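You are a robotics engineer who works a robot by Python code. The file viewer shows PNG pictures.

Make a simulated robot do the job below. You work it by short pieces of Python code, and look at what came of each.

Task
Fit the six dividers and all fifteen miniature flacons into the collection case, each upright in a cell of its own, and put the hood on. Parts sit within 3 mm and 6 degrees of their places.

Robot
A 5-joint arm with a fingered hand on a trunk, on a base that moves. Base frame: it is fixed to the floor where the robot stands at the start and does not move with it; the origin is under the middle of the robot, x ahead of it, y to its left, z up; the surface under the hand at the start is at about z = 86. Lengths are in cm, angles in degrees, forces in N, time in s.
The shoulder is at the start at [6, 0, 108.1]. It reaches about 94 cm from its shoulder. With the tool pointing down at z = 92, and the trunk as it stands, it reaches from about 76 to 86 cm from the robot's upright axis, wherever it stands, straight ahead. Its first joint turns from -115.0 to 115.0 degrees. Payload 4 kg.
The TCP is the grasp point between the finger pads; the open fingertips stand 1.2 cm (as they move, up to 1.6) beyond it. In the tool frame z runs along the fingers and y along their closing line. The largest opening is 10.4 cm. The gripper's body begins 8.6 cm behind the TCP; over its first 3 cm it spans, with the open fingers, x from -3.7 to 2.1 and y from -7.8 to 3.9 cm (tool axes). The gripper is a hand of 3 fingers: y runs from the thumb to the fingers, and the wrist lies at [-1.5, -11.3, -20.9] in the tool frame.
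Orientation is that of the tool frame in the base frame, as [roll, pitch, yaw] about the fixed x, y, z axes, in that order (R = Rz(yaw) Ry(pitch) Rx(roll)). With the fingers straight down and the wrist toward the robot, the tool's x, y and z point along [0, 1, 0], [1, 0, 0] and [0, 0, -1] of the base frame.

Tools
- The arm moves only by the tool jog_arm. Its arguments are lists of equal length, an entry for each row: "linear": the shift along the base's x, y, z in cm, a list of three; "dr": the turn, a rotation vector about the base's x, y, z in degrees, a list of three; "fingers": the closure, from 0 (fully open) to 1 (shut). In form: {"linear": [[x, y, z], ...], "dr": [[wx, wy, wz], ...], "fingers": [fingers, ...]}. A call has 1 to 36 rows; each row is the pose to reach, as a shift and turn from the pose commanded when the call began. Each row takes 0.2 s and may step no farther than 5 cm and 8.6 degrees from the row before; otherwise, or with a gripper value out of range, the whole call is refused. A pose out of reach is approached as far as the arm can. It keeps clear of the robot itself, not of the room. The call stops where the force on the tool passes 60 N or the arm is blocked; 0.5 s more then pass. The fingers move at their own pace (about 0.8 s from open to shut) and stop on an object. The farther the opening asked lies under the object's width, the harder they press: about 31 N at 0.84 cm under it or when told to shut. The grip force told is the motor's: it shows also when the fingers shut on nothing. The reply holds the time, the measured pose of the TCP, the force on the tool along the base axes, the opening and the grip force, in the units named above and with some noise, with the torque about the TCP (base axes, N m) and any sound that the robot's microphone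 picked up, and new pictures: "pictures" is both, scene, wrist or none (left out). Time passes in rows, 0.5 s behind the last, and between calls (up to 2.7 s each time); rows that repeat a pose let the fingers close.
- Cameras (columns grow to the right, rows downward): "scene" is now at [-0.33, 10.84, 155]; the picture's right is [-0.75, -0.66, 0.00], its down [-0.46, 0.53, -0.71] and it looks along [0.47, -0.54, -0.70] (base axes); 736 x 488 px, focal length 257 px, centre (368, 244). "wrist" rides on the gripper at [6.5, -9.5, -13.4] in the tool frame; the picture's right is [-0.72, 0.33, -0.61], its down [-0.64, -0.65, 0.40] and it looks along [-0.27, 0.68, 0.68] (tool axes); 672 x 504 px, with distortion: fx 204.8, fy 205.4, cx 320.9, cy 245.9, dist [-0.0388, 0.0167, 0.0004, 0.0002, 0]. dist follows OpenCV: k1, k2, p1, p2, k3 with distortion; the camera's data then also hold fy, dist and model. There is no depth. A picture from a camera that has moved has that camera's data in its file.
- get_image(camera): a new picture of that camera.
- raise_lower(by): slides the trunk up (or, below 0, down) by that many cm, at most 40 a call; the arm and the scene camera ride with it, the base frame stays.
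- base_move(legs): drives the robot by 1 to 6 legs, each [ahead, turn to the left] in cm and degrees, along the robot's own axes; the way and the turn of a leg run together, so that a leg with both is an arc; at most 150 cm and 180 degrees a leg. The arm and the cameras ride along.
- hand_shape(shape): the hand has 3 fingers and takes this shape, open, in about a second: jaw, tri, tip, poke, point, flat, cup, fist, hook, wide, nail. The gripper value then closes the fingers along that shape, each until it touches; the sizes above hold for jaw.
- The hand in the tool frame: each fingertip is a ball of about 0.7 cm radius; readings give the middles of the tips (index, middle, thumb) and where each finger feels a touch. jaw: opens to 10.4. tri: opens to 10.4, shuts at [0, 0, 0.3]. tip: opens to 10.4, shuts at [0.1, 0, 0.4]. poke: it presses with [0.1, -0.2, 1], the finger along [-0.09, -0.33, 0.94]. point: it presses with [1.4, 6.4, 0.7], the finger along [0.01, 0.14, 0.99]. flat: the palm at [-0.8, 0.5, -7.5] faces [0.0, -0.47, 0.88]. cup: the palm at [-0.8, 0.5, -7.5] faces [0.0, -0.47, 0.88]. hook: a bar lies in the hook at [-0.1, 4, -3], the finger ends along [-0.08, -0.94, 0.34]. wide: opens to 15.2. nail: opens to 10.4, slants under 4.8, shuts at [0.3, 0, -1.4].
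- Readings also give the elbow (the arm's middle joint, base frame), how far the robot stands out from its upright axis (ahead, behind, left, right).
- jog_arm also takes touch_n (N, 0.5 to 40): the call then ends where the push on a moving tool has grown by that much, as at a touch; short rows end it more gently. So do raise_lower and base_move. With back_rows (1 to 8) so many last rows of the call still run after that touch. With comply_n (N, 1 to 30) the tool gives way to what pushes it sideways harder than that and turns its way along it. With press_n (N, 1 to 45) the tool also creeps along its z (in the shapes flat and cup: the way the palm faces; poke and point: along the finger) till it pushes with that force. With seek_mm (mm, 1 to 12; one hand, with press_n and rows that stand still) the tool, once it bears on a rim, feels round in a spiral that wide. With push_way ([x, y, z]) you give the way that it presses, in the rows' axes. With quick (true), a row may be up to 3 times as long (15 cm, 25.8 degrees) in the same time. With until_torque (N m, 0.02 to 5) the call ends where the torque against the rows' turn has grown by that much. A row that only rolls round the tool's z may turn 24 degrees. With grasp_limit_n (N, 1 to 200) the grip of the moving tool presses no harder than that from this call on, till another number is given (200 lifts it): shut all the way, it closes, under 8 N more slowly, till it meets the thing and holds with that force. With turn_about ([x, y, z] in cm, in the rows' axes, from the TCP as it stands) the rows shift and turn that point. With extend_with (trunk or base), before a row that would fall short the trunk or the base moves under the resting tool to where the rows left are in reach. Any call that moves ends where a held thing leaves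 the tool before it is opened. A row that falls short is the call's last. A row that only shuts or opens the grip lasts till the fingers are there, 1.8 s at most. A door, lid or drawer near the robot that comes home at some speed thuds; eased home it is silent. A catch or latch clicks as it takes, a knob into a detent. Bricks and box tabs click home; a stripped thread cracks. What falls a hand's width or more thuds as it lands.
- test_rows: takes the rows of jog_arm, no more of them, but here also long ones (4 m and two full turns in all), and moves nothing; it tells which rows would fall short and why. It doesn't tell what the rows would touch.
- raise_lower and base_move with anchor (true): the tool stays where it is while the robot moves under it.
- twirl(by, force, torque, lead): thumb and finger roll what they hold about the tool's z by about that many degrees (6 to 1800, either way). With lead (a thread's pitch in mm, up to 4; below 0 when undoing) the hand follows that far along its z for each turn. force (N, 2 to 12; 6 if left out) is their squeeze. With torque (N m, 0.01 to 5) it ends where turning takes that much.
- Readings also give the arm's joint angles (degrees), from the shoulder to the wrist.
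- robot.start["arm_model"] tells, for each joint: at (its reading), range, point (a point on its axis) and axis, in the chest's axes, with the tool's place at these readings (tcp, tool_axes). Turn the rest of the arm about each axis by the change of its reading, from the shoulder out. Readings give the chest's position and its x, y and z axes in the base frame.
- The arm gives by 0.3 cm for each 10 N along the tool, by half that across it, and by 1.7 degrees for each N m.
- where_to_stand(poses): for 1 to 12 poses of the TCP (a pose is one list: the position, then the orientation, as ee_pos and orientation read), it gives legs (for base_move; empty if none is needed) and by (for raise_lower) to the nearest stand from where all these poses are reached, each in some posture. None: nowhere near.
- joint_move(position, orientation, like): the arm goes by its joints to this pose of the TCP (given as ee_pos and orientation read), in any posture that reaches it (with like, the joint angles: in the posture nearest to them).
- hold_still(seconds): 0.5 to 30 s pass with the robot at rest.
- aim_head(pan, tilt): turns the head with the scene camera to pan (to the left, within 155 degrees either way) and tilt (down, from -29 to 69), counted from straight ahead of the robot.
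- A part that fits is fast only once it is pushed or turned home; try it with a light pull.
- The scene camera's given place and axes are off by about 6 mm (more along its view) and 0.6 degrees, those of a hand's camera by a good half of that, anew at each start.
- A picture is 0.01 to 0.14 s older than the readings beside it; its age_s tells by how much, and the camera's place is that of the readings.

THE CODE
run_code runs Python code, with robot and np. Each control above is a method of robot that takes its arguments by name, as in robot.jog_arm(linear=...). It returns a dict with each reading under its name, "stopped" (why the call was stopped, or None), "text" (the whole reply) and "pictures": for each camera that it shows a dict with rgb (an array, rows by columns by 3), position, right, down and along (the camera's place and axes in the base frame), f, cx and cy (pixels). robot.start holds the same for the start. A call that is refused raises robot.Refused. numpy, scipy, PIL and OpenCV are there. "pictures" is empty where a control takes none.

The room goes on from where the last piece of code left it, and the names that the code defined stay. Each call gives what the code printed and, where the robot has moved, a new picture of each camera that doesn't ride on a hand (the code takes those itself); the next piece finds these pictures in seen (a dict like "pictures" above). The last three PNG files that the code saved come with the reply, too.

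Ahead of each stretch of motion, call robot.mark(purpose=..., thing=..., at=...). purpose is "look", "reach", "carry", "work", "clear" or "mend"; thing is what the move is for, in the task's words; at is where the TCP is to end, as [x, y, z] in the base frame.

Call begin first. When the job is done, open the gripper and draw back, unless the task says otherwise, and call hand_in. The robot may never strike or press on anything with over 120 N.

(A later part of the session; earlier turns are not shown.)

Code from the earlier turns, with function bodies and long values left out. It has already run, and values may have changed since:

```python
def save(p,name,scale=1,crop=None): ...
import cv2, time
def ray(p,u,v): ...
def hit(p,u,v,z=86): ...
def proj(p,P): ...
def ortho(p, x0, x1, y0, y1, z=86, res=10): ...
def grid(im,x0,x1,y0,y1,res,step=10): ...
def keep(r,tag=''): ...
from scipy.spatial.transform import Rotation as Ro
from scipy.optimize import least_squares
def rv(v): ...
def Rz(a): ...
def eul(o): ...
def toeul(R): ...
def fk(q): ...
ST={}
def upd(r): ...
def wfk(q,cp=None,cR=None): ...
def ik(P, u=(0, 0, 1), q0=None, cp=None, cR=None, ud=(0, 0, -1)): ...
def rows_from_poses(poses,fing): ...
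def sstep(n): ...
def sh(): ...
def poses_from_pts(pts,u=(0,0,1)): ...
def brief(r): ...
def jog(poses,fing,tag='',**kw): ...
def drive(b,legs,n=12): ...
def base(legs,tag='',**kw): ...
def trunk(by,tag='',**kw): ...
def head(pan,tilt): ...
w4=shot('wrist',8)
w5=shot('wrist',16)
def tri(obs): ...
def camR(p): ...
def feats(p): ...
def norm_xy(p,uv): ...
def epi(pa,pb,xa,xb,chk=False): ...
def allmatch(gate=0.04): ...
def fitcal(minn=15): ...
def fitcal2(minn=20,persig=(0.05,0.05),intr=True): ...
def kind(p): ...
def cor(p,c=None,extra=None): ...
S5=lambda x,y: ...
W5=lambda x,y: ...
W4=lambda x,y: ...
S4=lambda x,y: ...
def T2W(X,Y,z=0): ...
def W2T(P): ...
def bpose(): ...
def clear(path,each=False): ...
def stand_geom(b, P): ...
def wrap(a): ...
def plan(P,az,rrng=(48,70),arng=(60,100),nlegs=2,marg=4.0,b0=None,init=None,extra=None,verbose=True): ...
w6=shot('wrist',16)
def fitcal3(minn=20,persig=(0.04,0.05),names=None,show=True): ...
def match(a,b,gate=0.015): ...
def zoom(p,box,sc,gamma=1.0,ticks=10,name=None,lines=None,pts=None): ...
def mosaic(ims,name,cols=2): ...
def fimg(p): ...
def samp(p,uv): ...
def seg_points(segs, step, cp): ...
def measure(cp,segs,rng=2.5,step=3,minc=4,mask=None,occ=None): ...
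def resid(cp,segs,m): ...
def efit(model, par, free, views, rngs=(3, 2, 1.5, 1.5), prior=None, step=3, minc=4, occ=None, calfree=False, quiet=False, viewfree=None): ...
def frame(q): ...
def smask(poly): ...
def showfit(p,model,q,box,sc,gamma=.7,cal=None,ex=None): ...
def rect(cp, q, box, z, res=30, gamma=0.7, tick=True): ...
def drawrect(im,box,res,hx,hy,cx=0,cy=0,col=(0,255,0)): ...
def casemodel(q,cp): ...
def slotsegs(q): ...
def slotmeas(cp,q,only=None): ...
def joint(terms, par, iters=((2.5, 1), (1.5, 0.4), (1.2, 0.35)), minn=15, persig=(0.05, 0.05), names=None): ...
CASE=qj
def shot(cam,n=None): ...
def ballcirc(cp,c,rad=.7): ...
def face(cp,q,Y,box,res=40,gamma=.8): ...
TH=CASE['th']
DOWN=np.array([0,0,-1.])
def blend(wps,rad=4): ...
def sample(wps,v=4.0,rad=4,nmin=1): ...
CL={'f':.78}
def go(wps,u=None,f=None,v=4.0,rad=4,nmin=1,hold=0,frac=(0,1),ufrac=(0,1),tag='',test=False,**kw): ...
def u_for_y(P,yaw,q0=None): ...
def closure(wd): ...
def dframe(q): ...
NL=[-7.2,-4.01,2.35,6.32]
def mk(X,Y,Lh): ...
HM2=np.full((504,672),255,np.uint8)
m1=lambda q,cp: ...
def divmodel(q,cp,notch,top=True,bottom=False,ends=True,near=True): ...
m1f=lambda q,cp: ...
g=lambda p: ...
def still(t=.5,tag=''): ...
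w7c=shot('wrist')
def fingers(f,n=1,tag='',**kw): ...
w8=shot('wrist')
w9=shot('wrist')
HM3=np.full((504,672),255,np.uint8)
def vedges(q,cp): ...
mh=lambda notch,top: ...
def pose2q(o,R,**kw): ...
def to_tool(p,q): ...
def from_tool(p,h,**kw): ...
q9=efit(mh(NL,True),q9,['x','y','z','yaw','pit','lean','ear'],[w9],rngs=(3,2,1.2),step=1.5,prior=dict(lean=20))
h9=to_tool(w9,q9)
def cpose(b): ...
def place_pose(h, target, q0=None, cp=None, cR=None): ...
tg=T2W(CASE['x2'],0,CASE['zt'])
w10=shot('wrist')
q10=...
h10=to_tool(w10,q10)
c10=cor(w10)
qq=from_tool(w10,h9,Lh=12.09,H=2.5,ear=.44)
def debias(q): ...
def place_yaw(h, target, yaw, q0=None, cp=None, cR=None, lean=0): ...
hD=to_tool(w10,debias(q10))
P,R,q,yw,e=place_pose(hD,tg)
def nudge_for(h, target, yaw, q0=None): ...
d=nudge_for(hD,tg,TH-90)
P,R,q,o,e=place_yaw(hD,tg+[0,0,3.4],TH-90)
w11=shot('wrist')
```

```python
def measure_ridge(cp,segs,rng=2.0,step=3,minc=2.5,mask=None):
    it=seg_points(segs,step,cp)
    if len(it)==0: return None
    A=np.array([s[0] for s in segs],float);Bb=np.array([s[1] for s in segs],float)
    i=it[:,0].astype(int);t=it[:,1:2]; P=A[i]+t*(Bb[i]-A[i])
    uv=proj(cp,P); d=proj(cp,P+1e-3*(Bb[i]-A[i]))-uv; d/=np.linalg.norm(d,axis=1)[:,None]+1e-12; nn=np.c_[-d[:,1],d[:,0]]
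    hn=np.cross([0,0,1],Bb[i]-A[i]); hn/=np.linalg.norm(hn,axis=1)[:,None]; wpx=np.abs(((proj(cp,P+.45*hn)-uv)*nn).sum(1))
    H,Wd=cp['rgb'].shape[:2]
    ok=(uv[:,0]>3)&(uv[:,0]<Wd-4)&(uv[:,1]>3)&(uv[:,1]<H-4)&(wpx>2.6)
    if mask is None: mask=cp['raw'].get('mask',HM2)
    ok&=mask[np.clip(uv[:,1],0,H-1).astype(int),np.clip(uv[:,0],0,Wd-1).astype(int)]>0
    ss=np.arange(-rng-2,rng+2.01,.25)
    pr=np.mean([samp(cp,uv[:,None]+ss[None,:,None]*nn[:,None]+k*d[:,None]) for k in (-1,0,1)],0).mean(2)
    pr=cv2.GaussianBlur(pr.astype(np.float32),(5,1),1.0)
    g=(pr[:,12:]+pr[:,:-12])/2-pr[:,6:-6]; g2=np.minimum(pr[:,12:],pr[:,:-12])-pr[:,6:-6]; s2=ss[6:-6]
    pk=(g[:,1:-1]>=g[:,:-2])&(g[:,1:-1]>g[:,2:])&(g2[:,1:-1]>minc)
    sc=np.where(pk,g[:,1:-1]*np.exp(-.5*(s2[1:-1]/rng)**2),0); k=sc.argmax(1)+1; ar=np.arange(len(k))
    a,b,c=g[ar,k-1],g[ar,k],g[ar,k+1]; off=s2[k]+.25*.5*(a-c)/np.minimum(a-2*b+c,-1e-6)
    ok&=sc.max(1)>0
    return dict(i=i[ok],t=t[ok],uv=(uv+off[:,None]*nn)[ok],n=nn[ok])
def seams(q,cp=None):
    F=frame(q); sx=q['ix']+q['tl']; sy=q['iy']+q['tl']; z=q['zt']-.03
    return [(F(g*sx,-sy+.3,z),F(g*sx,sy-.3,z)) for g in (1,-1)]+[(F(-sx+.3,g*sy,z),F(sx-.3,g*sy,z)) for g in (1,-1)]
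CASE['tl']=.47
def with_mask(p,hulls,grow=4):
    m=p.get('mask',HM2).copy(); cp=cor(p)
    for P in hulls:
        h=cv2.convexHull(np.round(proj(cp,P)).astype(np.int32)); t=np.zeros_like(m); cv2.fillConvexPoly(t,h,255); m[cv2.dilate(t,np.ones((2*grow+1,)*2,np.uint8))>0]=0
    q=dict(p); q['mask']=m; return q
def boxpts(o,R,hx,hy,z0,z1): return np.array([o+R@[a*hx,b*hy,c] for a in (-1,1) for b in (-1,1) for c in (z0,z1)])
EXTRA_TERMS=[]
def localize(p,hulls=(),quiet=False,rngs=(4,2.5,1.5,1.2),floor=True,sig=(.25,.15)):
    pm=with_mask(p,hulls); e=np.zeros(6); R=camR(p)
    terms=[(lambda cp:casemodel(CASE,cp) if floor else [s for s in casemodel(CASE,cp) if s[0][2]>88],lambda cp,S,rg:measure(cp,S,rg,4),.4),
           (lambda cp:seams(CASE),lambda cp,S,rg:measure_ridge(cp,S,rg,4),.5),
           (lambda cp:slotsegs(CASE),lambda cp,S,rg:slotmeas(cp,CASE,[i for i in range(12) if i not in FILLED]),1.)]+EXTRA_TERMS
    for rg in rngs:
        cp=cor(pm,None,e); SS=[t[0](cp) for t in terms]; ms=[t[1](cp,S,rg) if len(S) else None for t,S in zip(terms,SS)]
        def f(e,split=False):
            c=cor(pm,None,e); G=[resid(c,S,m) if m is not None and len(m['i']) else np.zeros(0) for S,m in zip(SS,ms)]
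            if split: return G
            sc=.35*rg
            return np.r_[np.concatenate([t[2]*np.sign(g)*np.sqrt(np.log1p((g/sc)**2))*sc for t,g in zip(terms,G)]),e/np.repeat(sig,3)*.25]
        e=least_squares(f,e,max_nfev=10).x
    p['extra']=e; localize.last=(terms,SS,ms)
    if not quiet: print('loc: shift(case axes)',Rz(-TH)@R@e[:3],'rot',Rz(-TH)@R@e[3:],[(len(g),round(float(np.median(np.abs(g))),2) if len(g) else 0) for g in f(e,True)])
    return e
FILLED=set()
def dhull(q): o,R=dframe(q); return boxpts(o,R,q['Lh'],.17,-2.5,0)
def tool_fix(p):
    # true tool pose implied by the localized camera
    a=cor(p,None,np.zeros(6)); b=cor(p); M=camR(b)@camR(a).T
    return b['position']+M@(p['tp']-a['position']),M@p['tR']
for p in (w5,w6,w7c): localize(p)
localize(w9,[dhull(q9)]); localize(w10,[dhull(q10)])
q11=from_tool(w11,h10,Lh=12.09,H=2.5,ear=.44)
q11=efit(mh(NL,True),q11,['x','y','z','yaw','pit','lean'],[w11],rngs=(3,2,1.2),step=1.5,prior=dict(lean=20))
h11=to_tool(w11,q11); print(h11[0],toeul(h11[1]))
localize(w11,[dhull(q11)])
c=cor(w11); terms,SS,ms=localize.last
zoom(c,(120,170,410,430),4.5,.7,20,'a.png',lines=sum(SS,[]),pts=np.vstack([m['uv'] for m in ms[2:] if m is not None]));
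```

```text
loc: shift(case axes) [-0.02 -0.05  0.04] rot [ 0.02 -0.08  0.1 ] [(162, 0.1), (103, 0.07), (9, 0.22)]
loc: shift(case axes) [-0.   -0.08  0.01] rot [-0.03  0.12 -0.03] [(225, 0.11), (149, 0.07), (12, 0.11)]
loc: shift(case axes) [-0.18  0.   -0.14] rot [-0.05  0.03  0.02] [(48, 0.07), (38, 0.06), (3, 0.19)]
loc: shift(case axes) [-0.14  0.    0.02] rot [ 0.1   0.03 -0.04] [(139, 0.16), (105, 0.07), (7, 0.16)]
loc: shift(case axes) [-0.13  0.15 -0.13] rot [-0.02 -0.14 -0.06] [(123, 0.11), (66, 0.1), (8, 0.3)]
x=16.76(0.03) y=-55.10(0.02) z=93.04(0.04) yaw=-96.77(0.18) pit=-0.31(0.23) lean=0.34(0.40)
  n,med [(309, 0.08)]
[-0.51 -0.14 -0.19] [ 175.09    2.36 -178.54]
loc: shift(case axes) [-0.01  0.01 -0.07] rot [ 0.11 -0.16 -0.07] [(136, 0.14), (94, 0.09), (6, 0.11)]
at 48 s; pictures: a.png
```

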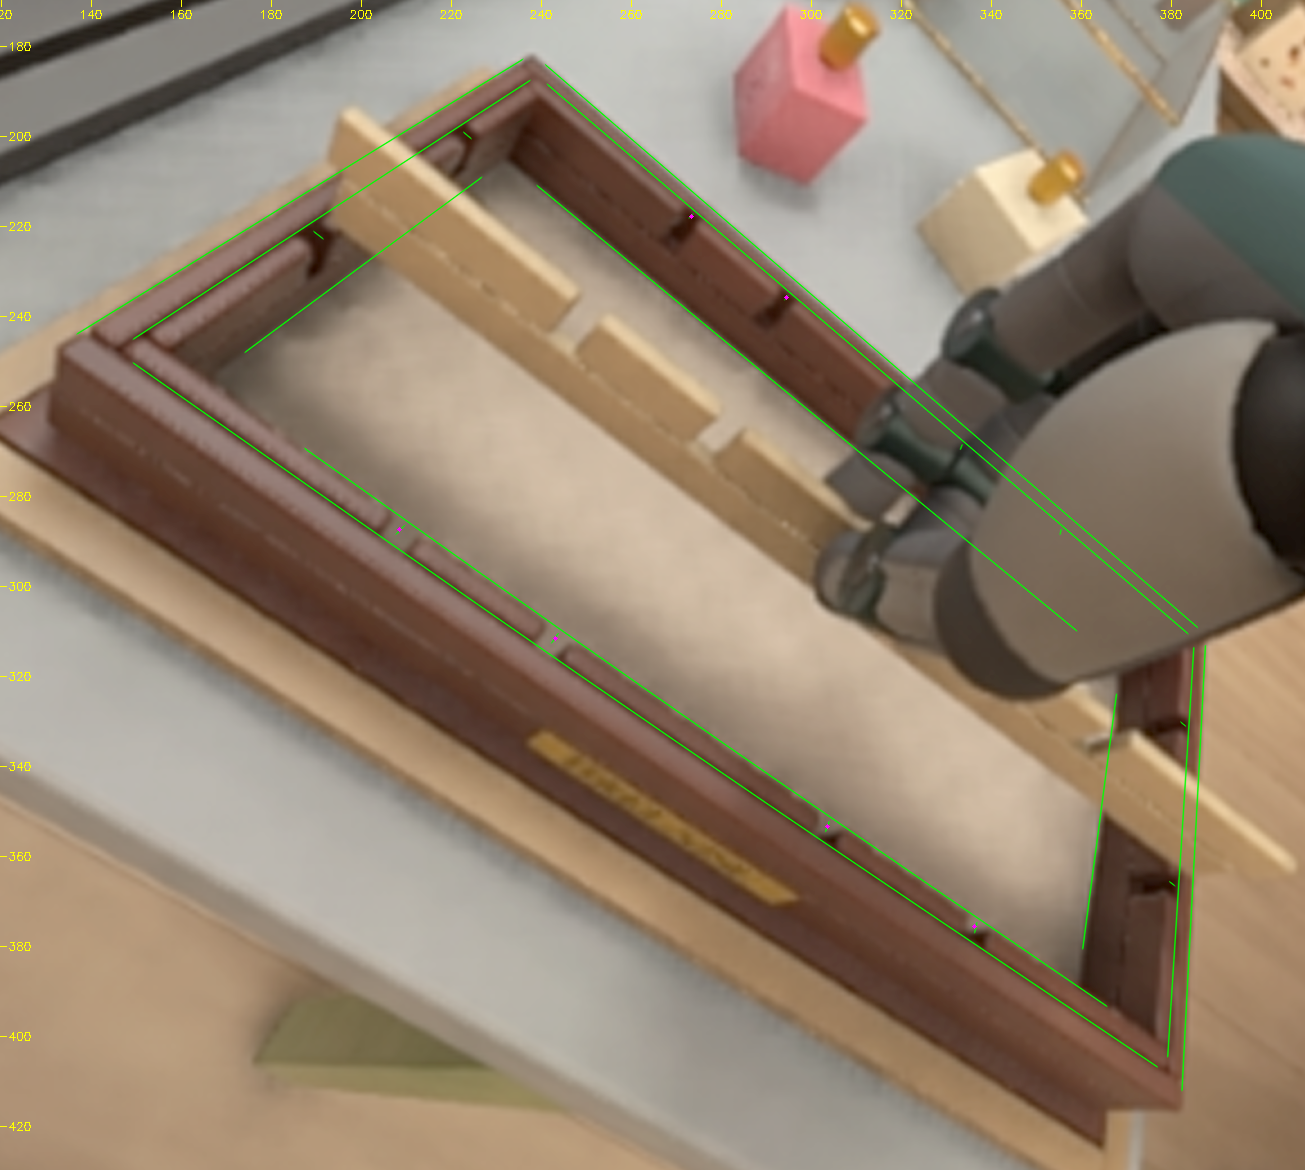

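```python
def rep(q,name=''):
    o,R=dframe(q); Lh=q['Lh']
    print(name,'centre',W2T(o),'yaw %.2f pit %.2f lean %.2f'%(wrap(q['yaw']-TH),q['pit'],q['lean']),'ears',W2T(o+R@[-Lh+.2,0,-1.25]),W2T(o+R@[Lh-.2,0,-1.25]),'feet',W2T(o+R@[-Lh+.44,0,-2.5]),W2T(o+R@[Lh-.44,0,-2.5]))
def refit(p,q,notch,top,rngs=(3,2,1.2)):
    return efit(mh(notch,top),q,['x','y','z','yaw','pit','lean'],[p],rngs=rngs,step=1.5,prior=dict(lean=20),quiet=True)
q11=refit(w11,q11,NL,True); rep(q11); rep(debias(q11))
def inhand(p,q):
    tp,tR=tool_fix(p); o,R=dframe(q); return (tR.T@(o-tp),tR.T@R),tp,tR
def servo_target(p,q,target,yaw,lean=0):
    # returns reading-frame TCP and u that put the plate at target
    h,tp,tR=inhand(p,q); M=p['tR']@tR.T
    tgt=p['tp']+M@(np.array(target)-tp); dy=np.degrees(np.arctan2(M[1,0],M[0,0]))
    qq=ST['q']; fkerr=wfk(qq)[1]@ST['R'].T; dy+=np.degrees(np.arctan2(fkerr[1,0],fkerr[0,0]))
    P,R,qj_,o,e=place_yaw(h,tgt,yaw+dy,lean=lean)
    print('move',Rz(-TH)@(P-ST['p']),'dq',qj_-ST['q'],'tilt %.2f'%o['pit'],'res %.3f'%e)
    return P,R
qm=dict(q11,yaw=q11['yaw']-.15,pit=q11['pit']-.28)
P,R=servo_target(w11,qm,tg+[0,0,1.6],TH-90)
print('fk vs reading rot',np.degrees(Ro.from_matrix(wfk(ST['q'])[1]@ST['R'].T).as_rotvec()))
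```

```text
centre [-1.83  0.11 92.99] yaw -90.03 pit -0.21 lean 0.50 ears [-1.82 11.99 91.69] [ -1.83 -11.79  91.78] feet [-1.8  11.75 90.44] [ -1.82 -11.55  90.53]
 centre [-1.83  0.11 92.99] yaw -90.33 pit -0.76 lean 0.50 ears [-1.75 11.98 91.58] [ -1.89 -11.8   91.89] feet [-1.74 11.72 90.33] [ -1.88 -11.57  90.64]
move [ 0.04 -0.11 -1.81] dq [ 0.1   1.19  1.57 -2.45 -0.38] tilt -0.89 res 0.001
fk vs reading rot [-0.01  0.04 -0.04]
at 48 s; pictures: none, as the robot has not moved
```

```python
r=go([P+[0,0,1.3],P],R.T@DOWN,v=.6,rad=.4,hold=2,ufrac=(0,.4),touch_n=3,tag='feet in')
w12=shot('wrist'); w12['mask']=HM3
q12=refit(w12,from_tool(w12,h11,Lh=12.09,H=2.5,ear=.44),NL,True); localize(w12,[dhull(q12)]); q12=refit(w12,q12,NL,True); rep(q12)
c=cor(w12); Ls=slotsegs(CASE)+mh(NL,True)(q12,c)
mosaic([zoom(c,(170,180,240,240),10,.7,20),zoom(c,(355,320,425,380),10,.7,20),zoom(c,(170,180,240,240),10,.7,20,lines=Ls),zoom(c,(355,320,425,380),10,.7,20,lines=Ls)],'a.png')
```

```text
STOP: None time_s 49.4 | ee_pos [17.0, -54.68, 90.99] | orientation [175.1, -1.4, 85.2] | wrist_force [0.9, 1.2, 0.2] | ft_torque [-0.03, 0.02, 0.02] | width 0.23 | grip_force 14.5 | joint angles [-87.5, -2.1, 0.0, 115.4, 0.0, 24.7, 2.3] | robot x, y, heading [-32.95, -47.27, -90.6] | chest position [-32.73, -47.61, 87.41]
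  >> mean force: [0.53, 1.29, 0.76]
  >> touch: [[0.7, 0.11, 0.32], [-1.11, 0.15, 0.31], [0.07, -0.31, 0.15]]
  >> joints allow a turn about the tool's z of: [0.0, 0.0]
   err [ 0.01  0.04 -0.08] [-0.21  0.07  0.17]
loc: shift(case axes) [ 0.08 -0.02 -0.1 ] rot [ 0.05 -0.11 -0.07] [(151, 0.11), (101, 0.1), (8, 0.25)]
 centre [-1.53  0.04 90.9 ] yaw -89.00 pit -3.34 lean -0.26 ears [-1.74 11.83 88.96] [ -1.33 -11.9   90.34] feet [-1.74 11.52 87.72] [ -1.34 -11.74  89.08]
at 49 s; pictures: scene, a.png
```

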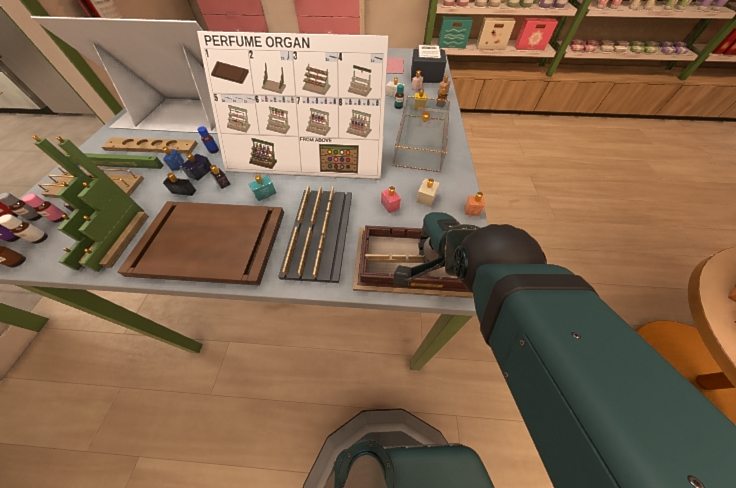

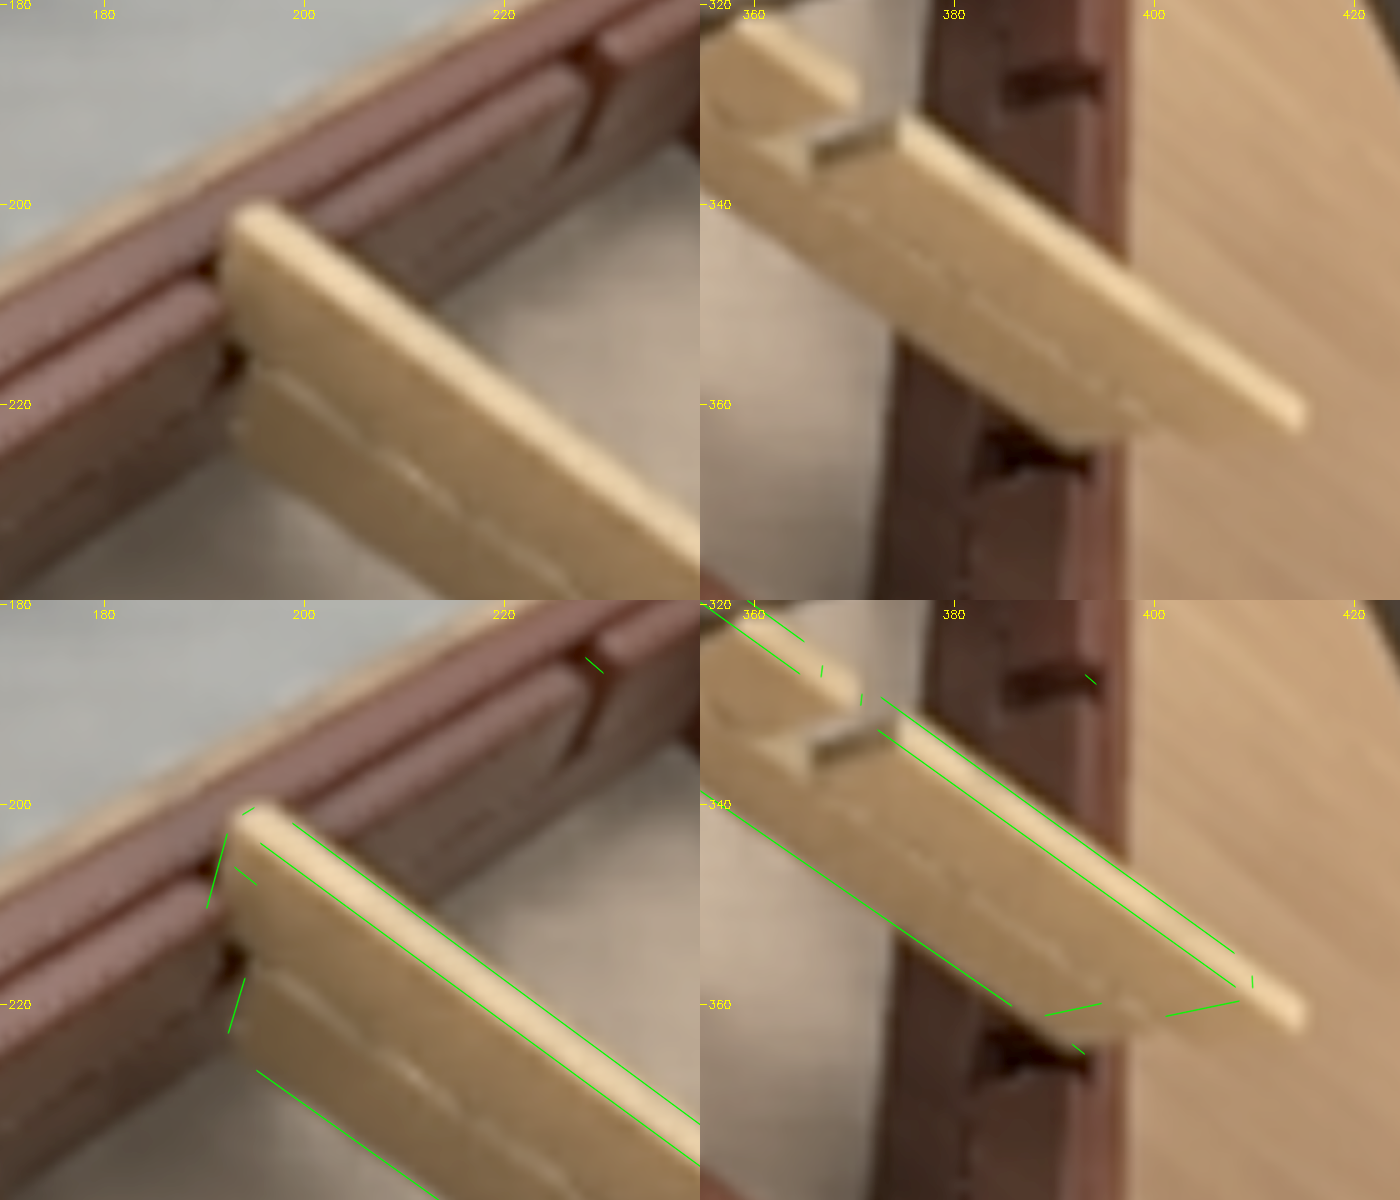

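```python
def best_fit(p,q,notch,top,variants):
    best=None
    for dv in variants:
        q0=dict(q); 
        for k,v in dv.items(): q0[k]=q0[k]+v
        q1=refit(p,q0,notch,top); res=efit.last['res'][0]; sc=np.sum(np.exp(-.5*(res/.3)**2))
        if best is None or sc>best[0]: best=(sc,q1)
    return best[1]
q12=best_fit(w12,q12,NL,True,[dict(pit=a,yaw=b,z=z,y=y) for a,b in [(0,0),(-1,-1),(-2,-1.5),(-1,-1.5)] for z,y in [(0,0),(.3,-.1),(.2,-.2)]])
rep(q12); c=cor(w12); Ls=slotsegs(CASE)+mh(NL,True)(q12,c)
mosaic([zoom(c,(170,180,300,290),5.4,.7,20,lines=Ls),zoom(c,(355,320,425,380),10,.7,20,lines=Ls)],'a.png')
```

```text
centre [-1.75 -0.1  91.18] yaw -89.65 pit -4.18 lean 0.55 ears [-1.81 11.67 89.06] [ -1.66 -12.05  90.8 ] feet [-1.79 11.34 87.83] [ -1.65 -11.9   89.53]
at 49 s; pictures: a.png
```

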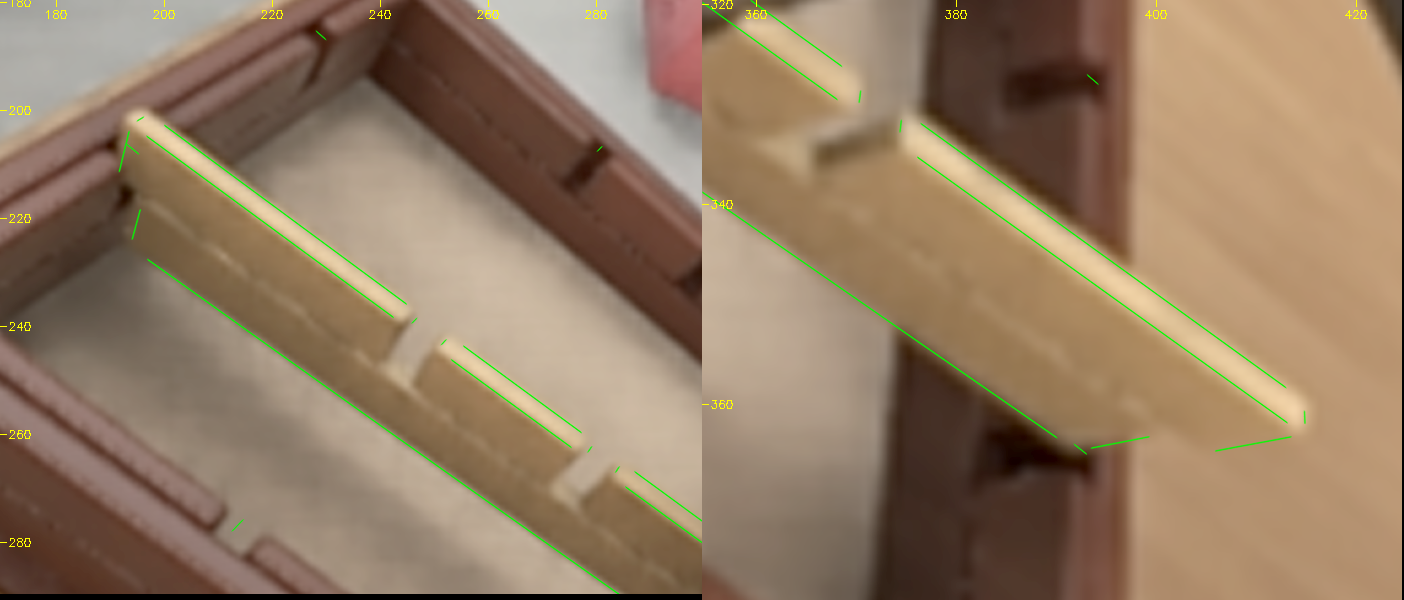

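```python
def rel(dX,dY,dz): return ST['p']+Rz(TH)@np.array([dX,dY,dz])
robot.mark(purpose='work',thing='first long divider',at=rel(-.08,.2,-1.5).tolist())
r=go([rel(-.07,.2,0),rel(-.07,.18,-1.05)],v=.3,rad=.1,hold=2,touch_n=4,tag='ears in')
def look_div(q,pprev,notch,top,boxes=((170,180,300,290),(340,310,425,380))):
    p=shot('wrist'); p['mask']=HM3
    h,_,_=inhand(pprev,q); q0=from_tool(p,h,Lh=q['Lh'],H=2.5,ear=.44)
    localize(p,[dhull(q0)])
    q1=best_fit(p,q0,notch,top,[dict(pit=a,yaw=b,z=z) for a in (0,1.5,3,-1.5) for b in (0,.8,-.8) for z in (0,.2)]); rep(q1)
    c=cor(p); Ls=slotsegs(CASE)+mh(notch,top)(q1,c)
    mosaic([zoom(c,b,700/(b[2]-b[0]),.7,20,lines=Ls) for b in boxes],'a.png')
    return p,q1
w13,q13=look_div(q12,w12,NL,True)
```

```text
STOP: stopped in row 6: the force on the tool changed by as much as was asked; the commanded pose now lies on the row's line, as far along as the tool got time_s 51.2 | ee_pos [16.96, -54.61, 90.15] | orientation [175.0, -1.5, 85.4] | wrist_force [-0.3, -3.3, -0.1] | ft_torque [0.03, -0.04, -0.01] | width 0.23 | grip_force 15.2 | joint angles [-87.7, -1.6, 0.0, 116.3, 0.0, 23.3, 2.1] | robot x, y, heading [-32.95, -47.28, -90.6] | chest position [-32.73, -47.64, 87.41]
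  >> touch: [[0.71, 0.13, 0.29], [-1.13, 0.05, 0.27], [-0.01, -0.34, 0.17]]
  >> joints allow a turn about the tool's z of: [0.0, 0.0]
  >> stopped in row 6: the force on the tool changed by as much as was asked; the commanded pose now lies on the row's line, as far along as the tool got
   err [ 0.01 -0.12  0.21] [ 0.09 -0.11 -0.12]
loc: shift(case axes) [-0.06 -0.01 -0.1 ] rot [ 0.06 -0.08  0.01] [(157, 0.18), (101, 0.11), (8, 0.21)]
 centre [-2.1  -0.   90.65] yaw -91.19 pit -0.33 lean 1.59 ears [-1.81 11.88 89.33] [ -2.31 -11.9   89.47] feet [-1.78 11.63 88.08] [ -2.27 -11.67  88.22]
at 51 s; pictures: scene, a.png
```

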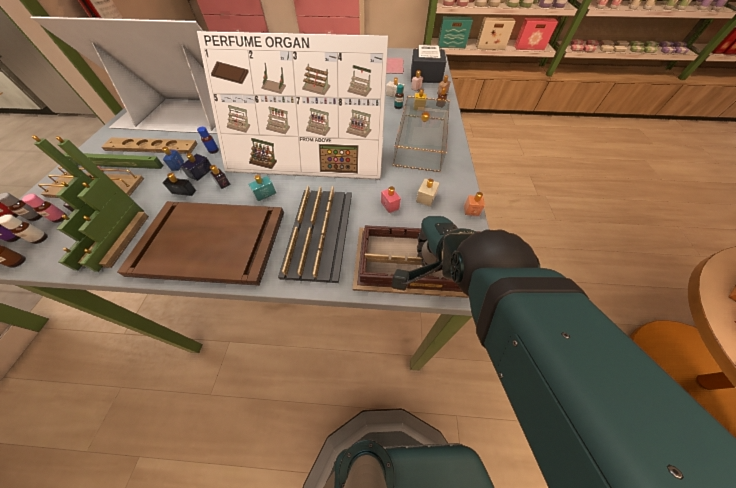

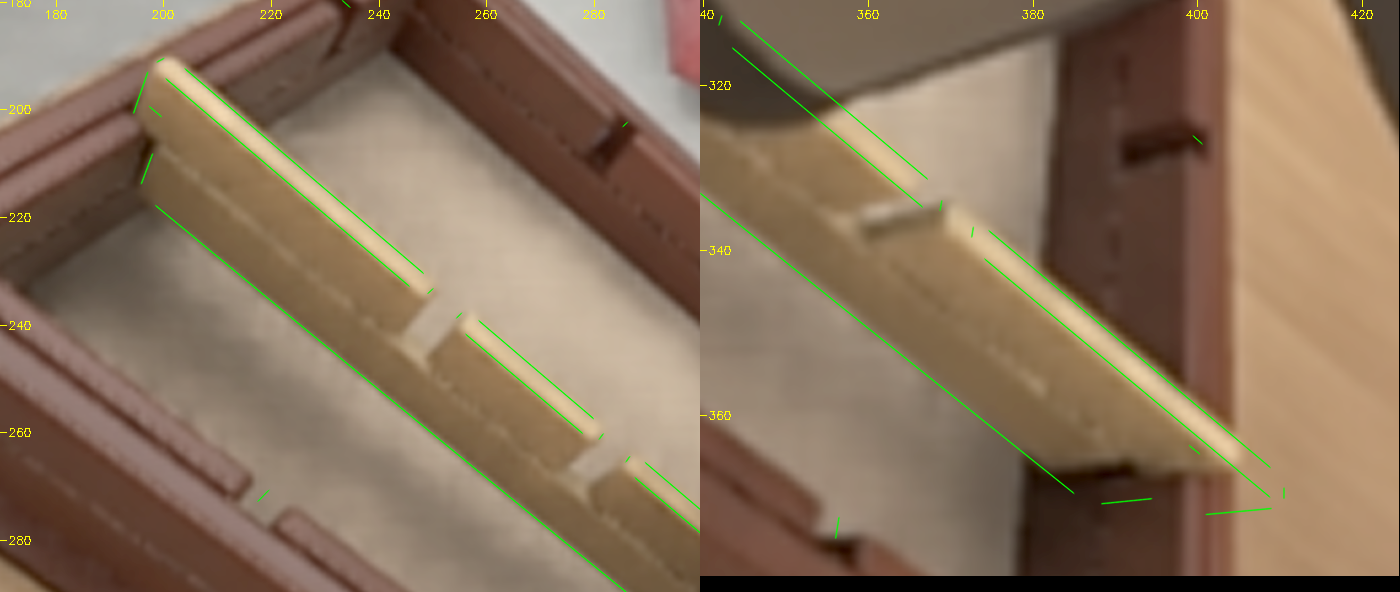

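```python
def slotq(X,Y,yaw,Lh,dz=0,pit=0): P=T2W(X,Y,CASE['zt']+dz); return dict(x=P[0],y=P[1],z=P[2],yaw=TH+yaw,pit=pit,lean=0,Lh=Lh,H=2.5,ear=.44)
q13=best_fit(w13,slotq(-1.78,0,-90,12.09,.8),NL,True,[dict(pit=a,z=z) for a in (0,1,2,3,-1) for z in (-.3,0,.3)]); rep(q13)
c=cor(w13); Ls=slotsegs(CASE)+mh(NL,True)(q13,c)
mosaic([zoom(c,b,700/(b[2]-b[0]),.7,20,lines=Ls) for b in ((170,180,300,290),(340,310,425,380))],'a.png')
```

```text
centre [-1.79  0.02 90.29] yaw -90.24 pit 0.82 lean 0.52 ears [-1.73 11.93 89.21] [ -1.83 -11.85  88.87] feet [-1.72 11.71 87.95] [ -1.81 -11.59  87.62]
at 51 s; pictures: a.png
```

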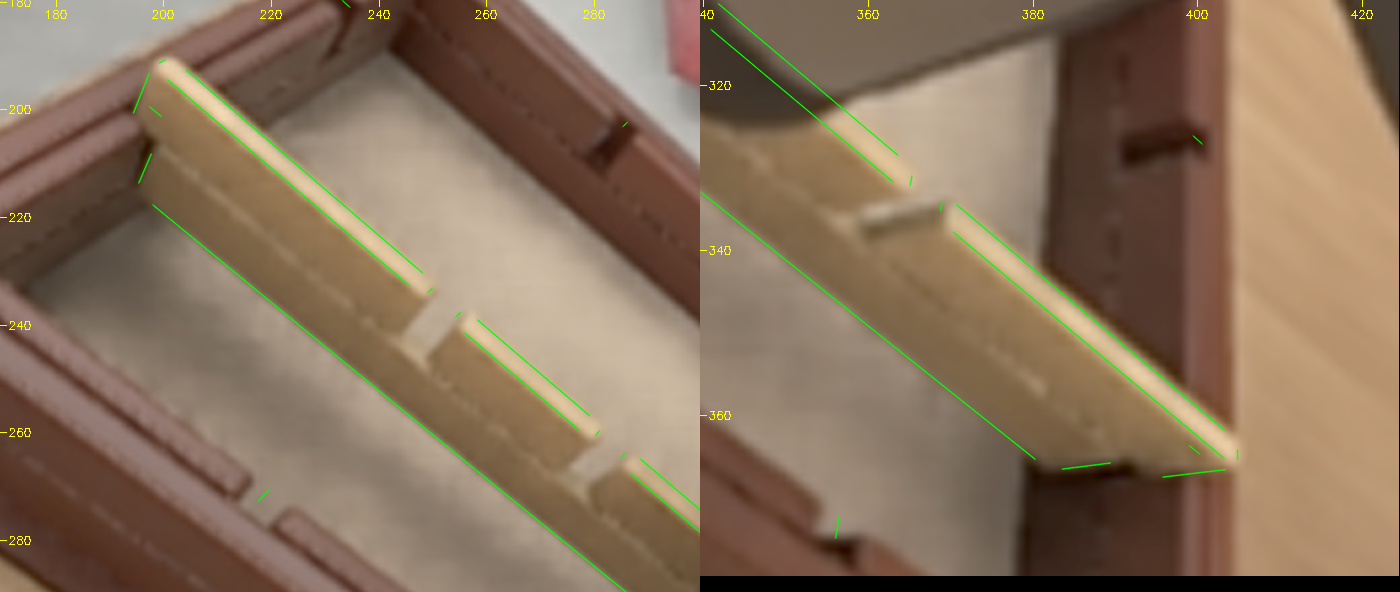

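```python
r=go([rel(0,-.06,-.2),rel(0,-.06,-1.05)],v=.3,rad=.1,hold=1,touch_n=7,tag='home d1')
p=shot('wrist'); p['mask']=HM3; w14=p
localize(p,[dhull(slotq(-1.78,0,-90,12.09))])
q14=best_fit(p,slotq(-1.78,0,-90,12.09,0),NL,True,[dict(pit=a,z=z) for a in (0,1,-1) for z in (-.2,0,.2)]); rep(q14)
c=cor(p); mosaic([zoom(c,b,700/(b[2]-b[0]),.7,20) for b in ((170,170,300,280),(340,310,425,380))],'a.png')
```

```text
STOP: None time_s 52.5 | ee_pos [16.9, -54.47, 89.49] | orientation [174.7, -1.3, 85.5] | wrist_force [0.8, -0.9, 5.8] | ft_torque [0.0, -0.04, 0.04] | width 0.12 | grip_force 14.7 | joint angles [-87.7, -1.3, 0.0, 117.4, 0.0, 21.6, 2.1] | robot x, y, heading [-32.95, -47.27, -90.6] | chest position [-32.76, -47.63, 87.42]
  >> touch: [[0.46, 0.18, 0.41], [-0.94, 0.15, 0.33], [-0.04, -0.31, 0.27]]
  >> joints allow a turn about the tool's z of: [0.0, 0.0]
   err [-0.05  0.2   0.39] [-0.22 -0.28  0.23]
loc: shift(case axes) [ 0.19 -0.06 -0.05] rot [-0.05 -0.12 -0.06] [(165, 0.14), (101, 0.12), (8, 0.28)]
 centre [-1.82  0.   89.57] yaw -89.86 pit 0.12 lean 0.36 ears [-1.84 11.9  88.35] [ -1.78 -11.88  88.3 ] feet [-1.83 11.66 87.1 ] [ -1.77 -11.64  87.05]
at 53 s; pictures: scene, a.png
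```

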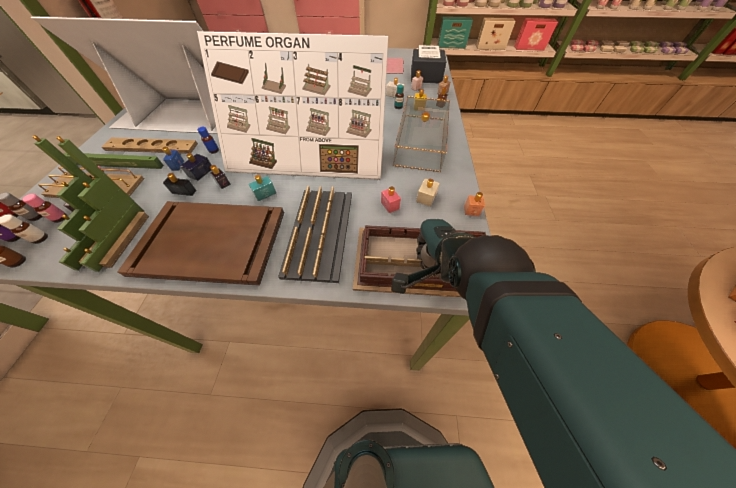

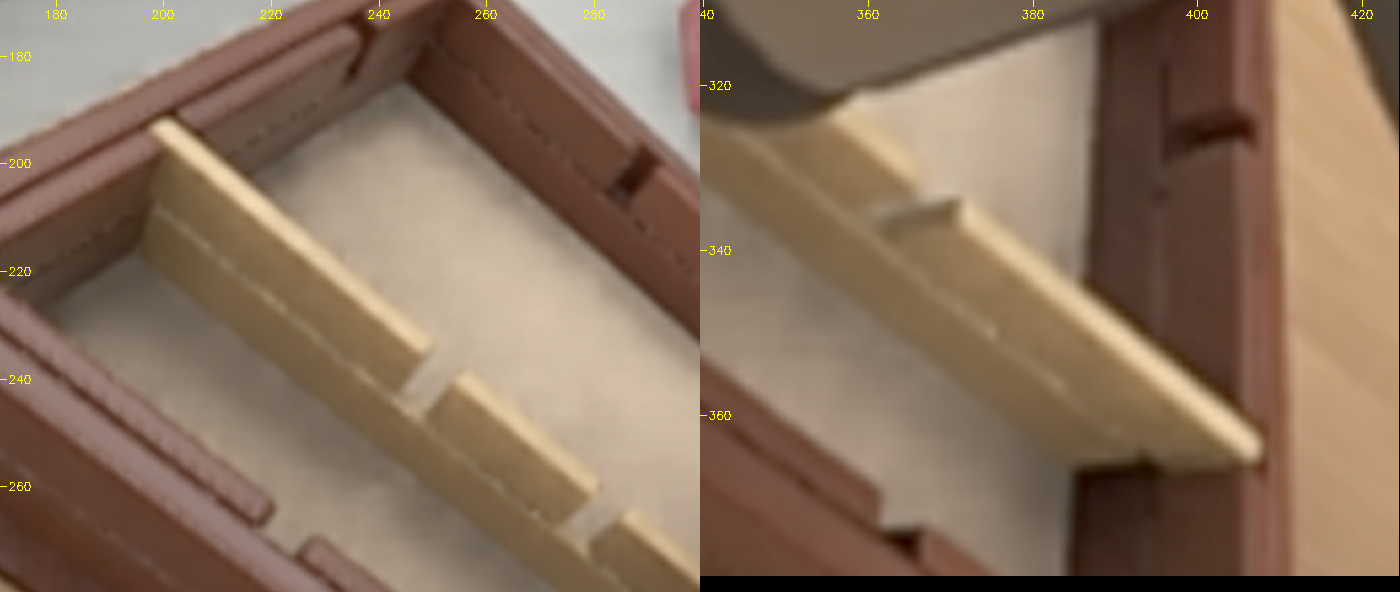

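```python
def release(wd,up,wps=(),u=None,v=3,tag='release',nopen=2,fend=None):
    # open in place, then rise without a pause
    p0,R0=ST['p'],ST['R']; f=closure(wd)
    pts,t=sample([p0,p0+[0,0,up]]+list(wps),v,3)
    u0=R0.T@DOWN; u=u0 if u is None else np.array(u,float)
    zf=np.clip((pts[:,2]-p0[2]-up*.6)/(up*.4),0,1); tt=np.clip((t-t[np.argmax(zf>0)])/max(1e-6,1-t[np.argmax(zf>0)]),0,1)
    po=[(p0,R0)]*nopen+poses_from_pts(pts,u0+tt[:,None]*(u-u0))
    ff=[f]*nopen+list(f+((fend if fend is not None else f)-f)*tt)
    r=jog(po,ff,tag); CL['f']=ff[-1]; return r
h14,_,_=inhand(w14,q14); print('plate in tool',h14[0],h14[1])
robot.mark(purpose='clear',thing='first long divider',at=T2W(-1.5,0.5,97).tolist())
r=release(1.1,7.5,v=2.5)
FILLED|={5,11}
w15=shot('wrist')
def rackfit(X,Y,Lh,notch,top,views):
    mm=lambda q,cp:divmodel(q,cp,notch,top,near=(kind(cp)=='w' and np.linalg.norm(cp['position']-[q['x'],q['y'],q['z']])<36))
    q=efit(mm,dict(mk(X,Y,Lh),z=89.16),['x','y'],views,rngs=(3,2,1.2),step=2); print(W2T([q['x'],q['y'],q['z']])); return q
NL2=[-6.32,-2.35,4.01,7.2]
localize(w8)
D2=rackfit(6,21.6,12.09,NL2,True,[w5,w7c,w4]); D1r=rackfit(6,18.57,12.09,NL,True,[w5,w7c,w4])
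nT=np.array([0,np.cos(np.radians(5)),np.sin(np.radians(5))])
G=T2W(6.4,21.6,88.85)
for da in (-9,9):
    b=np.r_[T2W(6.4+1.5-6-np.tan(np.radians(da))*70.6,-49)[:2],TH]; cp_,cR_=cpose(b)
    q,e=ik(G,nT,[-90,40,60,45,0],cp_,cR_,ud=Rz(TH)@[0,1,0]); R=wfk(q,cp_,cR_)[1]; print(da,q,e,'tips z',(np.array([[.6,.6,.3],[-1.1,.6,.35],[0,-.77,.18]])@R.T)[:,2],toeul(R))
```

```text
plate in tool [-0.63 -0.25 -0.14] [[-1.   -0.04  0.02]
 [-0.03  1.    0.09]
 [-0.02  0.09 -1.  ]]
STOP: None time_s 56.0 | ee_pos [17.09, -54.71, 96.58] | orientation [174.8, -1.4, 85.4] | wrist_force [-0.7, -0.1, 0.0] | ft_torque [0.0, 0.01, 0.02] | width 1.08 | grip_force 0.1 | joint angles [-87.6, -4.2, 0.0, 108.5, 0.0, 33.5, 2.0] | robot x, y, heading [-32.95, -47.28, -90.6] | chest position [-32.72, -47.62, 87.41]
  >> joints allow a turn about the tool's z of: [0.0, 0.0]
loc: shift(case axes) [-0.19  0.07 -0.02] rot [ 0.    0.02 -0.03] [(29, 0.06), (44, 0.06), (1, 0.01)]
x=27.05(0.02) y=-34.73(0.01)
  n,med [(195, 0.14), (117, 0.3), (90, 0.14)]
[ 5.95 21.53 89.16]
x=26.74(0.02) y=-37.72(0.01)
  n,med [(202, 0.11), (158, 0.17), (86, 0.11)]
[ 6.   18.52 89.16]
-9 [-98.45  35.48  67.88  34.07  11.39] 7.620739820458091e-13 tips z [-0.16 -0.44 -0.24] [175.    -7.68 173.19]
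9 [-81.57  35.37  67.4   34.66 -11.39] 2.1266493654806895e-14 tips z [-0.32 -0.15 -0.24] [175.     7.68 173.19]
at 56 s; pictures: scene
```

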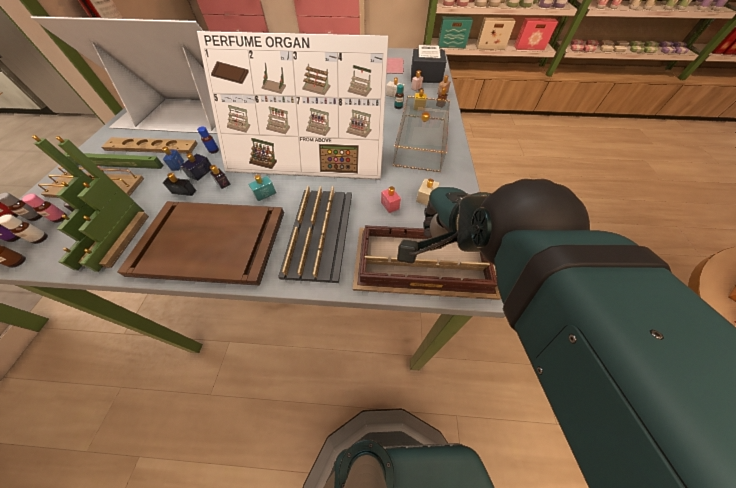

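```python
G=T2W(6.55,21.58,88.75)
b=np.r_[T2W(6.55+1.5-6-np.tan(np.radians(9))*70.6,-49)[:2],TH]; azn=stand_geom(b,G)[0]; print(azn-TH)
legs=plan(G,azn-1.0,(60,71),(78,92),2)
robot.mark(purpose='reach',thing='second long divider',at=G.tolist())
r=base(legs,'to rack d2'); print(bpose(),stand_geom(bpose(),G))
q,e=ik(G,nT,[-90,40,60,45,0],ud=Rz(TH)@[0,1,0]); print(q,e)
```

```text
80.97458308190302
legs [[56.4, 49.3], [14.3, 36.6]] cost 3.05 end [   2.41 -103.11   -4.77] az,r,arm [73.16 71.5  77.93] {'legR': 3.8, 'legL': 74.8, 'legRR': 93.7, 'basket': 14.9, 'foot': 32.4, 'cab': 100.4, 'tier': 26.2, 'table': 8.0}
STOP: None time_s 61.3 | ee_pos [13.25, -52.97, 96.58] | orientation [174.7, -1.3, 170.4] | wrist_force [0.0, -0.1, 0.8] | ft_torque [-0.01, 0.0, 0.01] | width 1.08 | grip_force 0.1 | joint angles [-87.6, -4.3, 0.0, 108.5, 0.0, 33.5, 2.0] | robot x, y, heading [1.74, -101.84, -5.5] | chest position [1.83, -101.84, 87.45]
[   1.83 -101.84   -5.65] (np.float64(72.42676105941152), np.float64(70.52641348590593), np.float64(78.07977051829602))
[-78.79  33.82  70.2   33.15 -13.59] 0.0011055288343840446
at 61 s; pictures: scene
```

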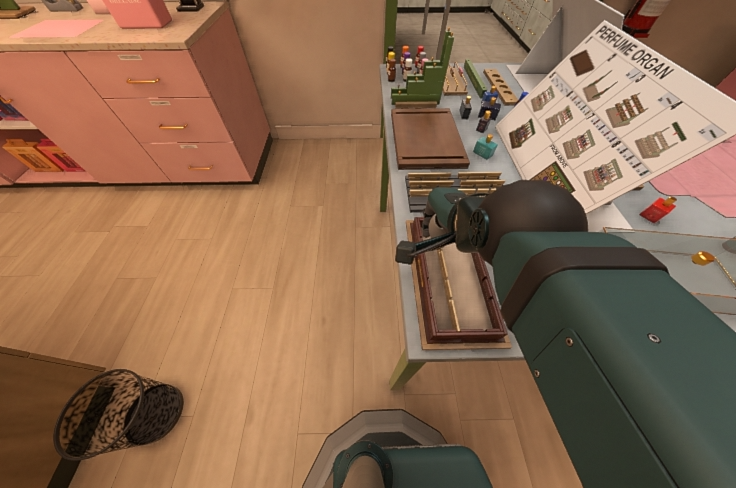

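```python
u=wfk(q)[1].T@DOWN
r=go([T2W(6.3,20,94),G+[0,0,2.4]],u,hold=2,ufrac=(0,.85),tag='over d2')
w16=shot('wrist'); localize(w16)
def loc_rack(p,D,notch,top):
    mm=lambda q,cp:divmodel(q,cp,notch,top)
    e=p.pop('extra',None)
    q=efit(mm,D,['x','y'],[p],rngs=(3,2,1.2),step=2); 
    if e is not None: p['extra']=e
    print('in reading frame',W2T([q['x'],q['y'],q['z']])); return q,mm
qq,mm=loc_rack(w16,dict(D2,z=89.1),NL2,True); c=cor(w16,None,np.zeros(6))
zoom(c,(140,170,420,400),4,.8,20,'a.png',lines=mm(qq,c)); print(W2T(ST['p']))
```

```text
STOP: None time_s 63.6 | ee_pos [27.77, -34.62, 91.23] | orientation [174.9, 9.1, 173.1] | wrist_force [0.8, 0.3, 1.0] | ft_torque [-0.01, 0.05, 0.02] | width 1.08 | grip_force 0.1 | joint angles [-78.7, 33.5, 0.0, 66.6, 0.0, 37.1, -13.5] | robot x, y, heading [1.74, -101.84, -5.5] | chest position [1.83, -101.83, 87.45]
  >> mean force: [0.1, 0.33, 0.16]
  >> joints allow a turn about the tool's z of: [0.0, 0.0]
   err [0.12 0.14 0.08] [ 0.11  0.08 -0.07]
loc: shift(case axes) [-0.27  0.    0.57] rot [-0.24  0.01  0.02] [(35, 0.72), (51, 0.13), (1, 0.01)]
x=27.11(0.03) y=-34.74(0.01)
  n,med [(170, 0.07)]
in reading frame [ 6.02 21.53 89.1 ]
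[ 6.65 21.73 91.23]
at 64 s; pictures: scene, a.png
```

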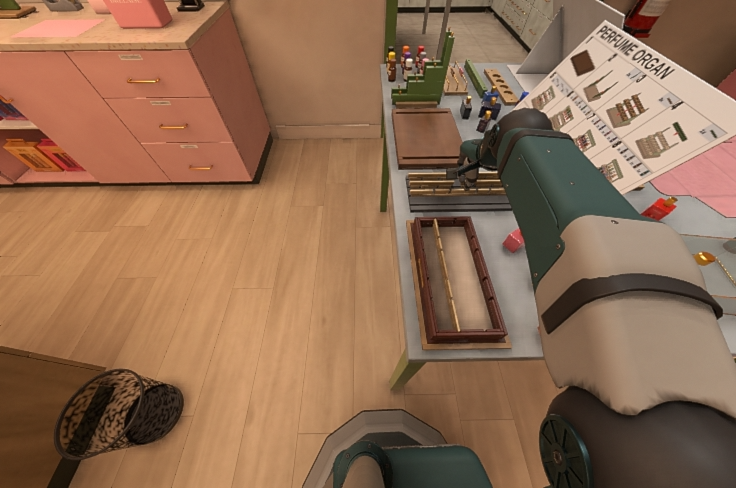

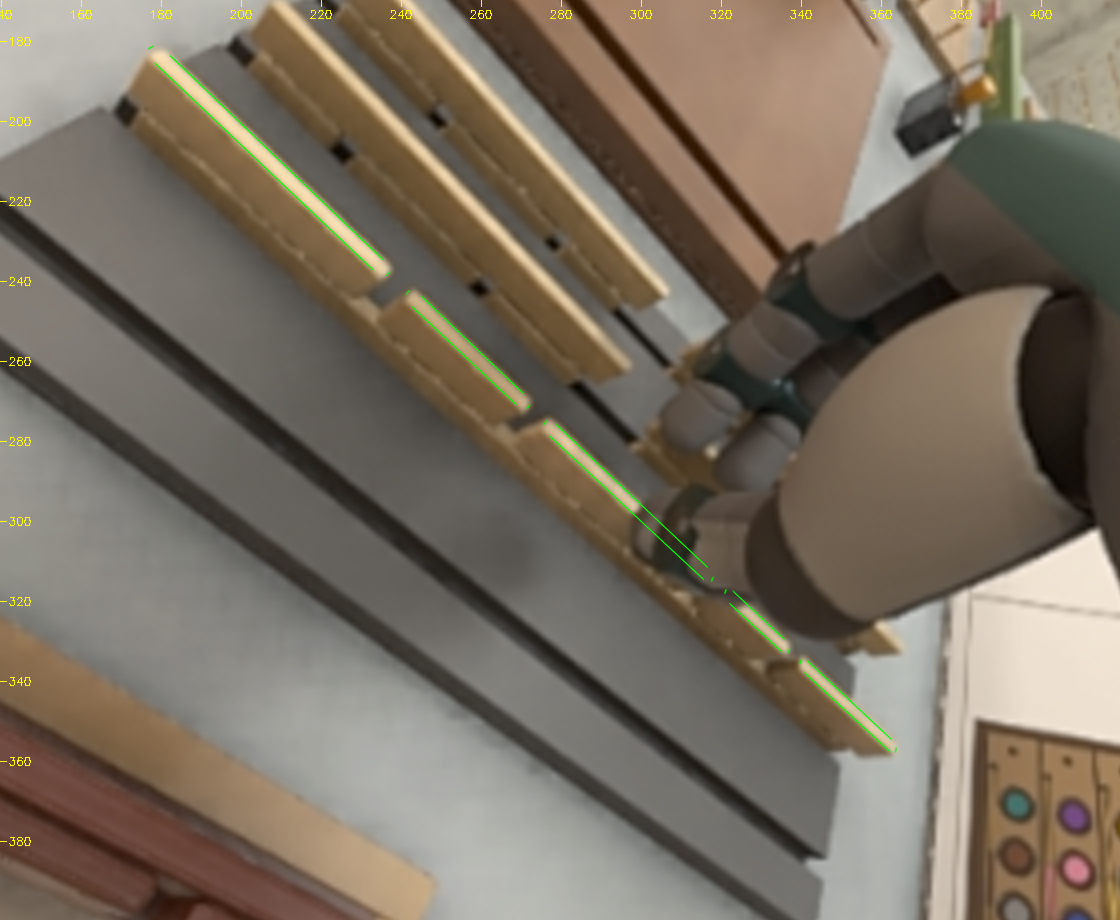

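```python
w16.pop('extra')
G=T2W(6.6,21.6,88.65)
r=go([G+[0,0,1.5],G],v=1.0,rad=.5,touch_n=5,tag='down d2')
if r['stopped'] is None or ST['p'][2]<89.0:
    r=fingers(1.0,2,grasp_limit_n=20,tag='grip d2'); print(r['fingertips'])
    w17=shot('wrist'); w17['mask']=HM3
    q17=efit(lambda q,cp:divmodel(q,cp,NL2),dict(D2,z=89.1),['x','y','z','yaw','pit'],[w17],rngs=(4,2,1.2),step=2); h17=to_tool(w17,q17); print(h17[0],toeul(h17[1]))
    zoom(w17,(140,150,420,400),3.5,.8,20,'a.png');
```

```text
STOP: None time_s 65.2 | ee_pos [27.51, -34.92, 88.53] | orientation [174.9, 9.1, 173.1] | wrist_force [0.4, 0.2, 0.1] | ft_torque [0.02, 0.0, -0.01] | width 1.08 | grip_force 0.1 | joint angles [-78.8, 33.6, 0.0, 70.8, 0.0, 32.8, -13.4] | robot x, y, heading [1.74, -101.84, -5.5] | chest position [1.83, -101.84, 87.45]
  >> joints allow a turn about the tool's z of: [0.0, 0.0]
   err [-0.19 -0.18 -0.12] [-0.   -0.    0.09]
STOP: None time_s 66.2 | ee_pos [27.65, -34.94, 88.48] | orientation [174.9, 9.1, 173.1] | wrist_force [0.7, 1.6, -0.5] | ft_torque [0.04, 0.02, -0.07] | width 0.24 | grip_force 20.2 | joint angles [-78.7, 33.6, 0.0, 70.8, 0.0, 32.7, -13.4] | robot x, y, heading [1.74, -101.84, -5.5] | chest position [1.83, -101.82, 87.45]
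  >> mean force: [0.07, 1.01, 0.18]
  >> touch: [[0.74, 0.3, 0.45], [-0.98, 0.13, 0.37], [0.1, -0.19, 0.15]]
  >> joints allow a turn about the tool's z of: [0.0, 0.0]
[[0.78, 0.61, 0.31], [-1.14, 0.6, 0.29], [0.16, -0.67, 0.29]]
x=27.08(0.02) y=-34.86(0.04) z=89.17(0.04) yaw=-7.22(0.30) pit=-0.57(0.31)
  n,med [(178, 0.23)]
[ 0.46  0.08 -0.77] [ 174.79   -8.47 -178.92]
at 66 s; pictures: scene, a.png
```

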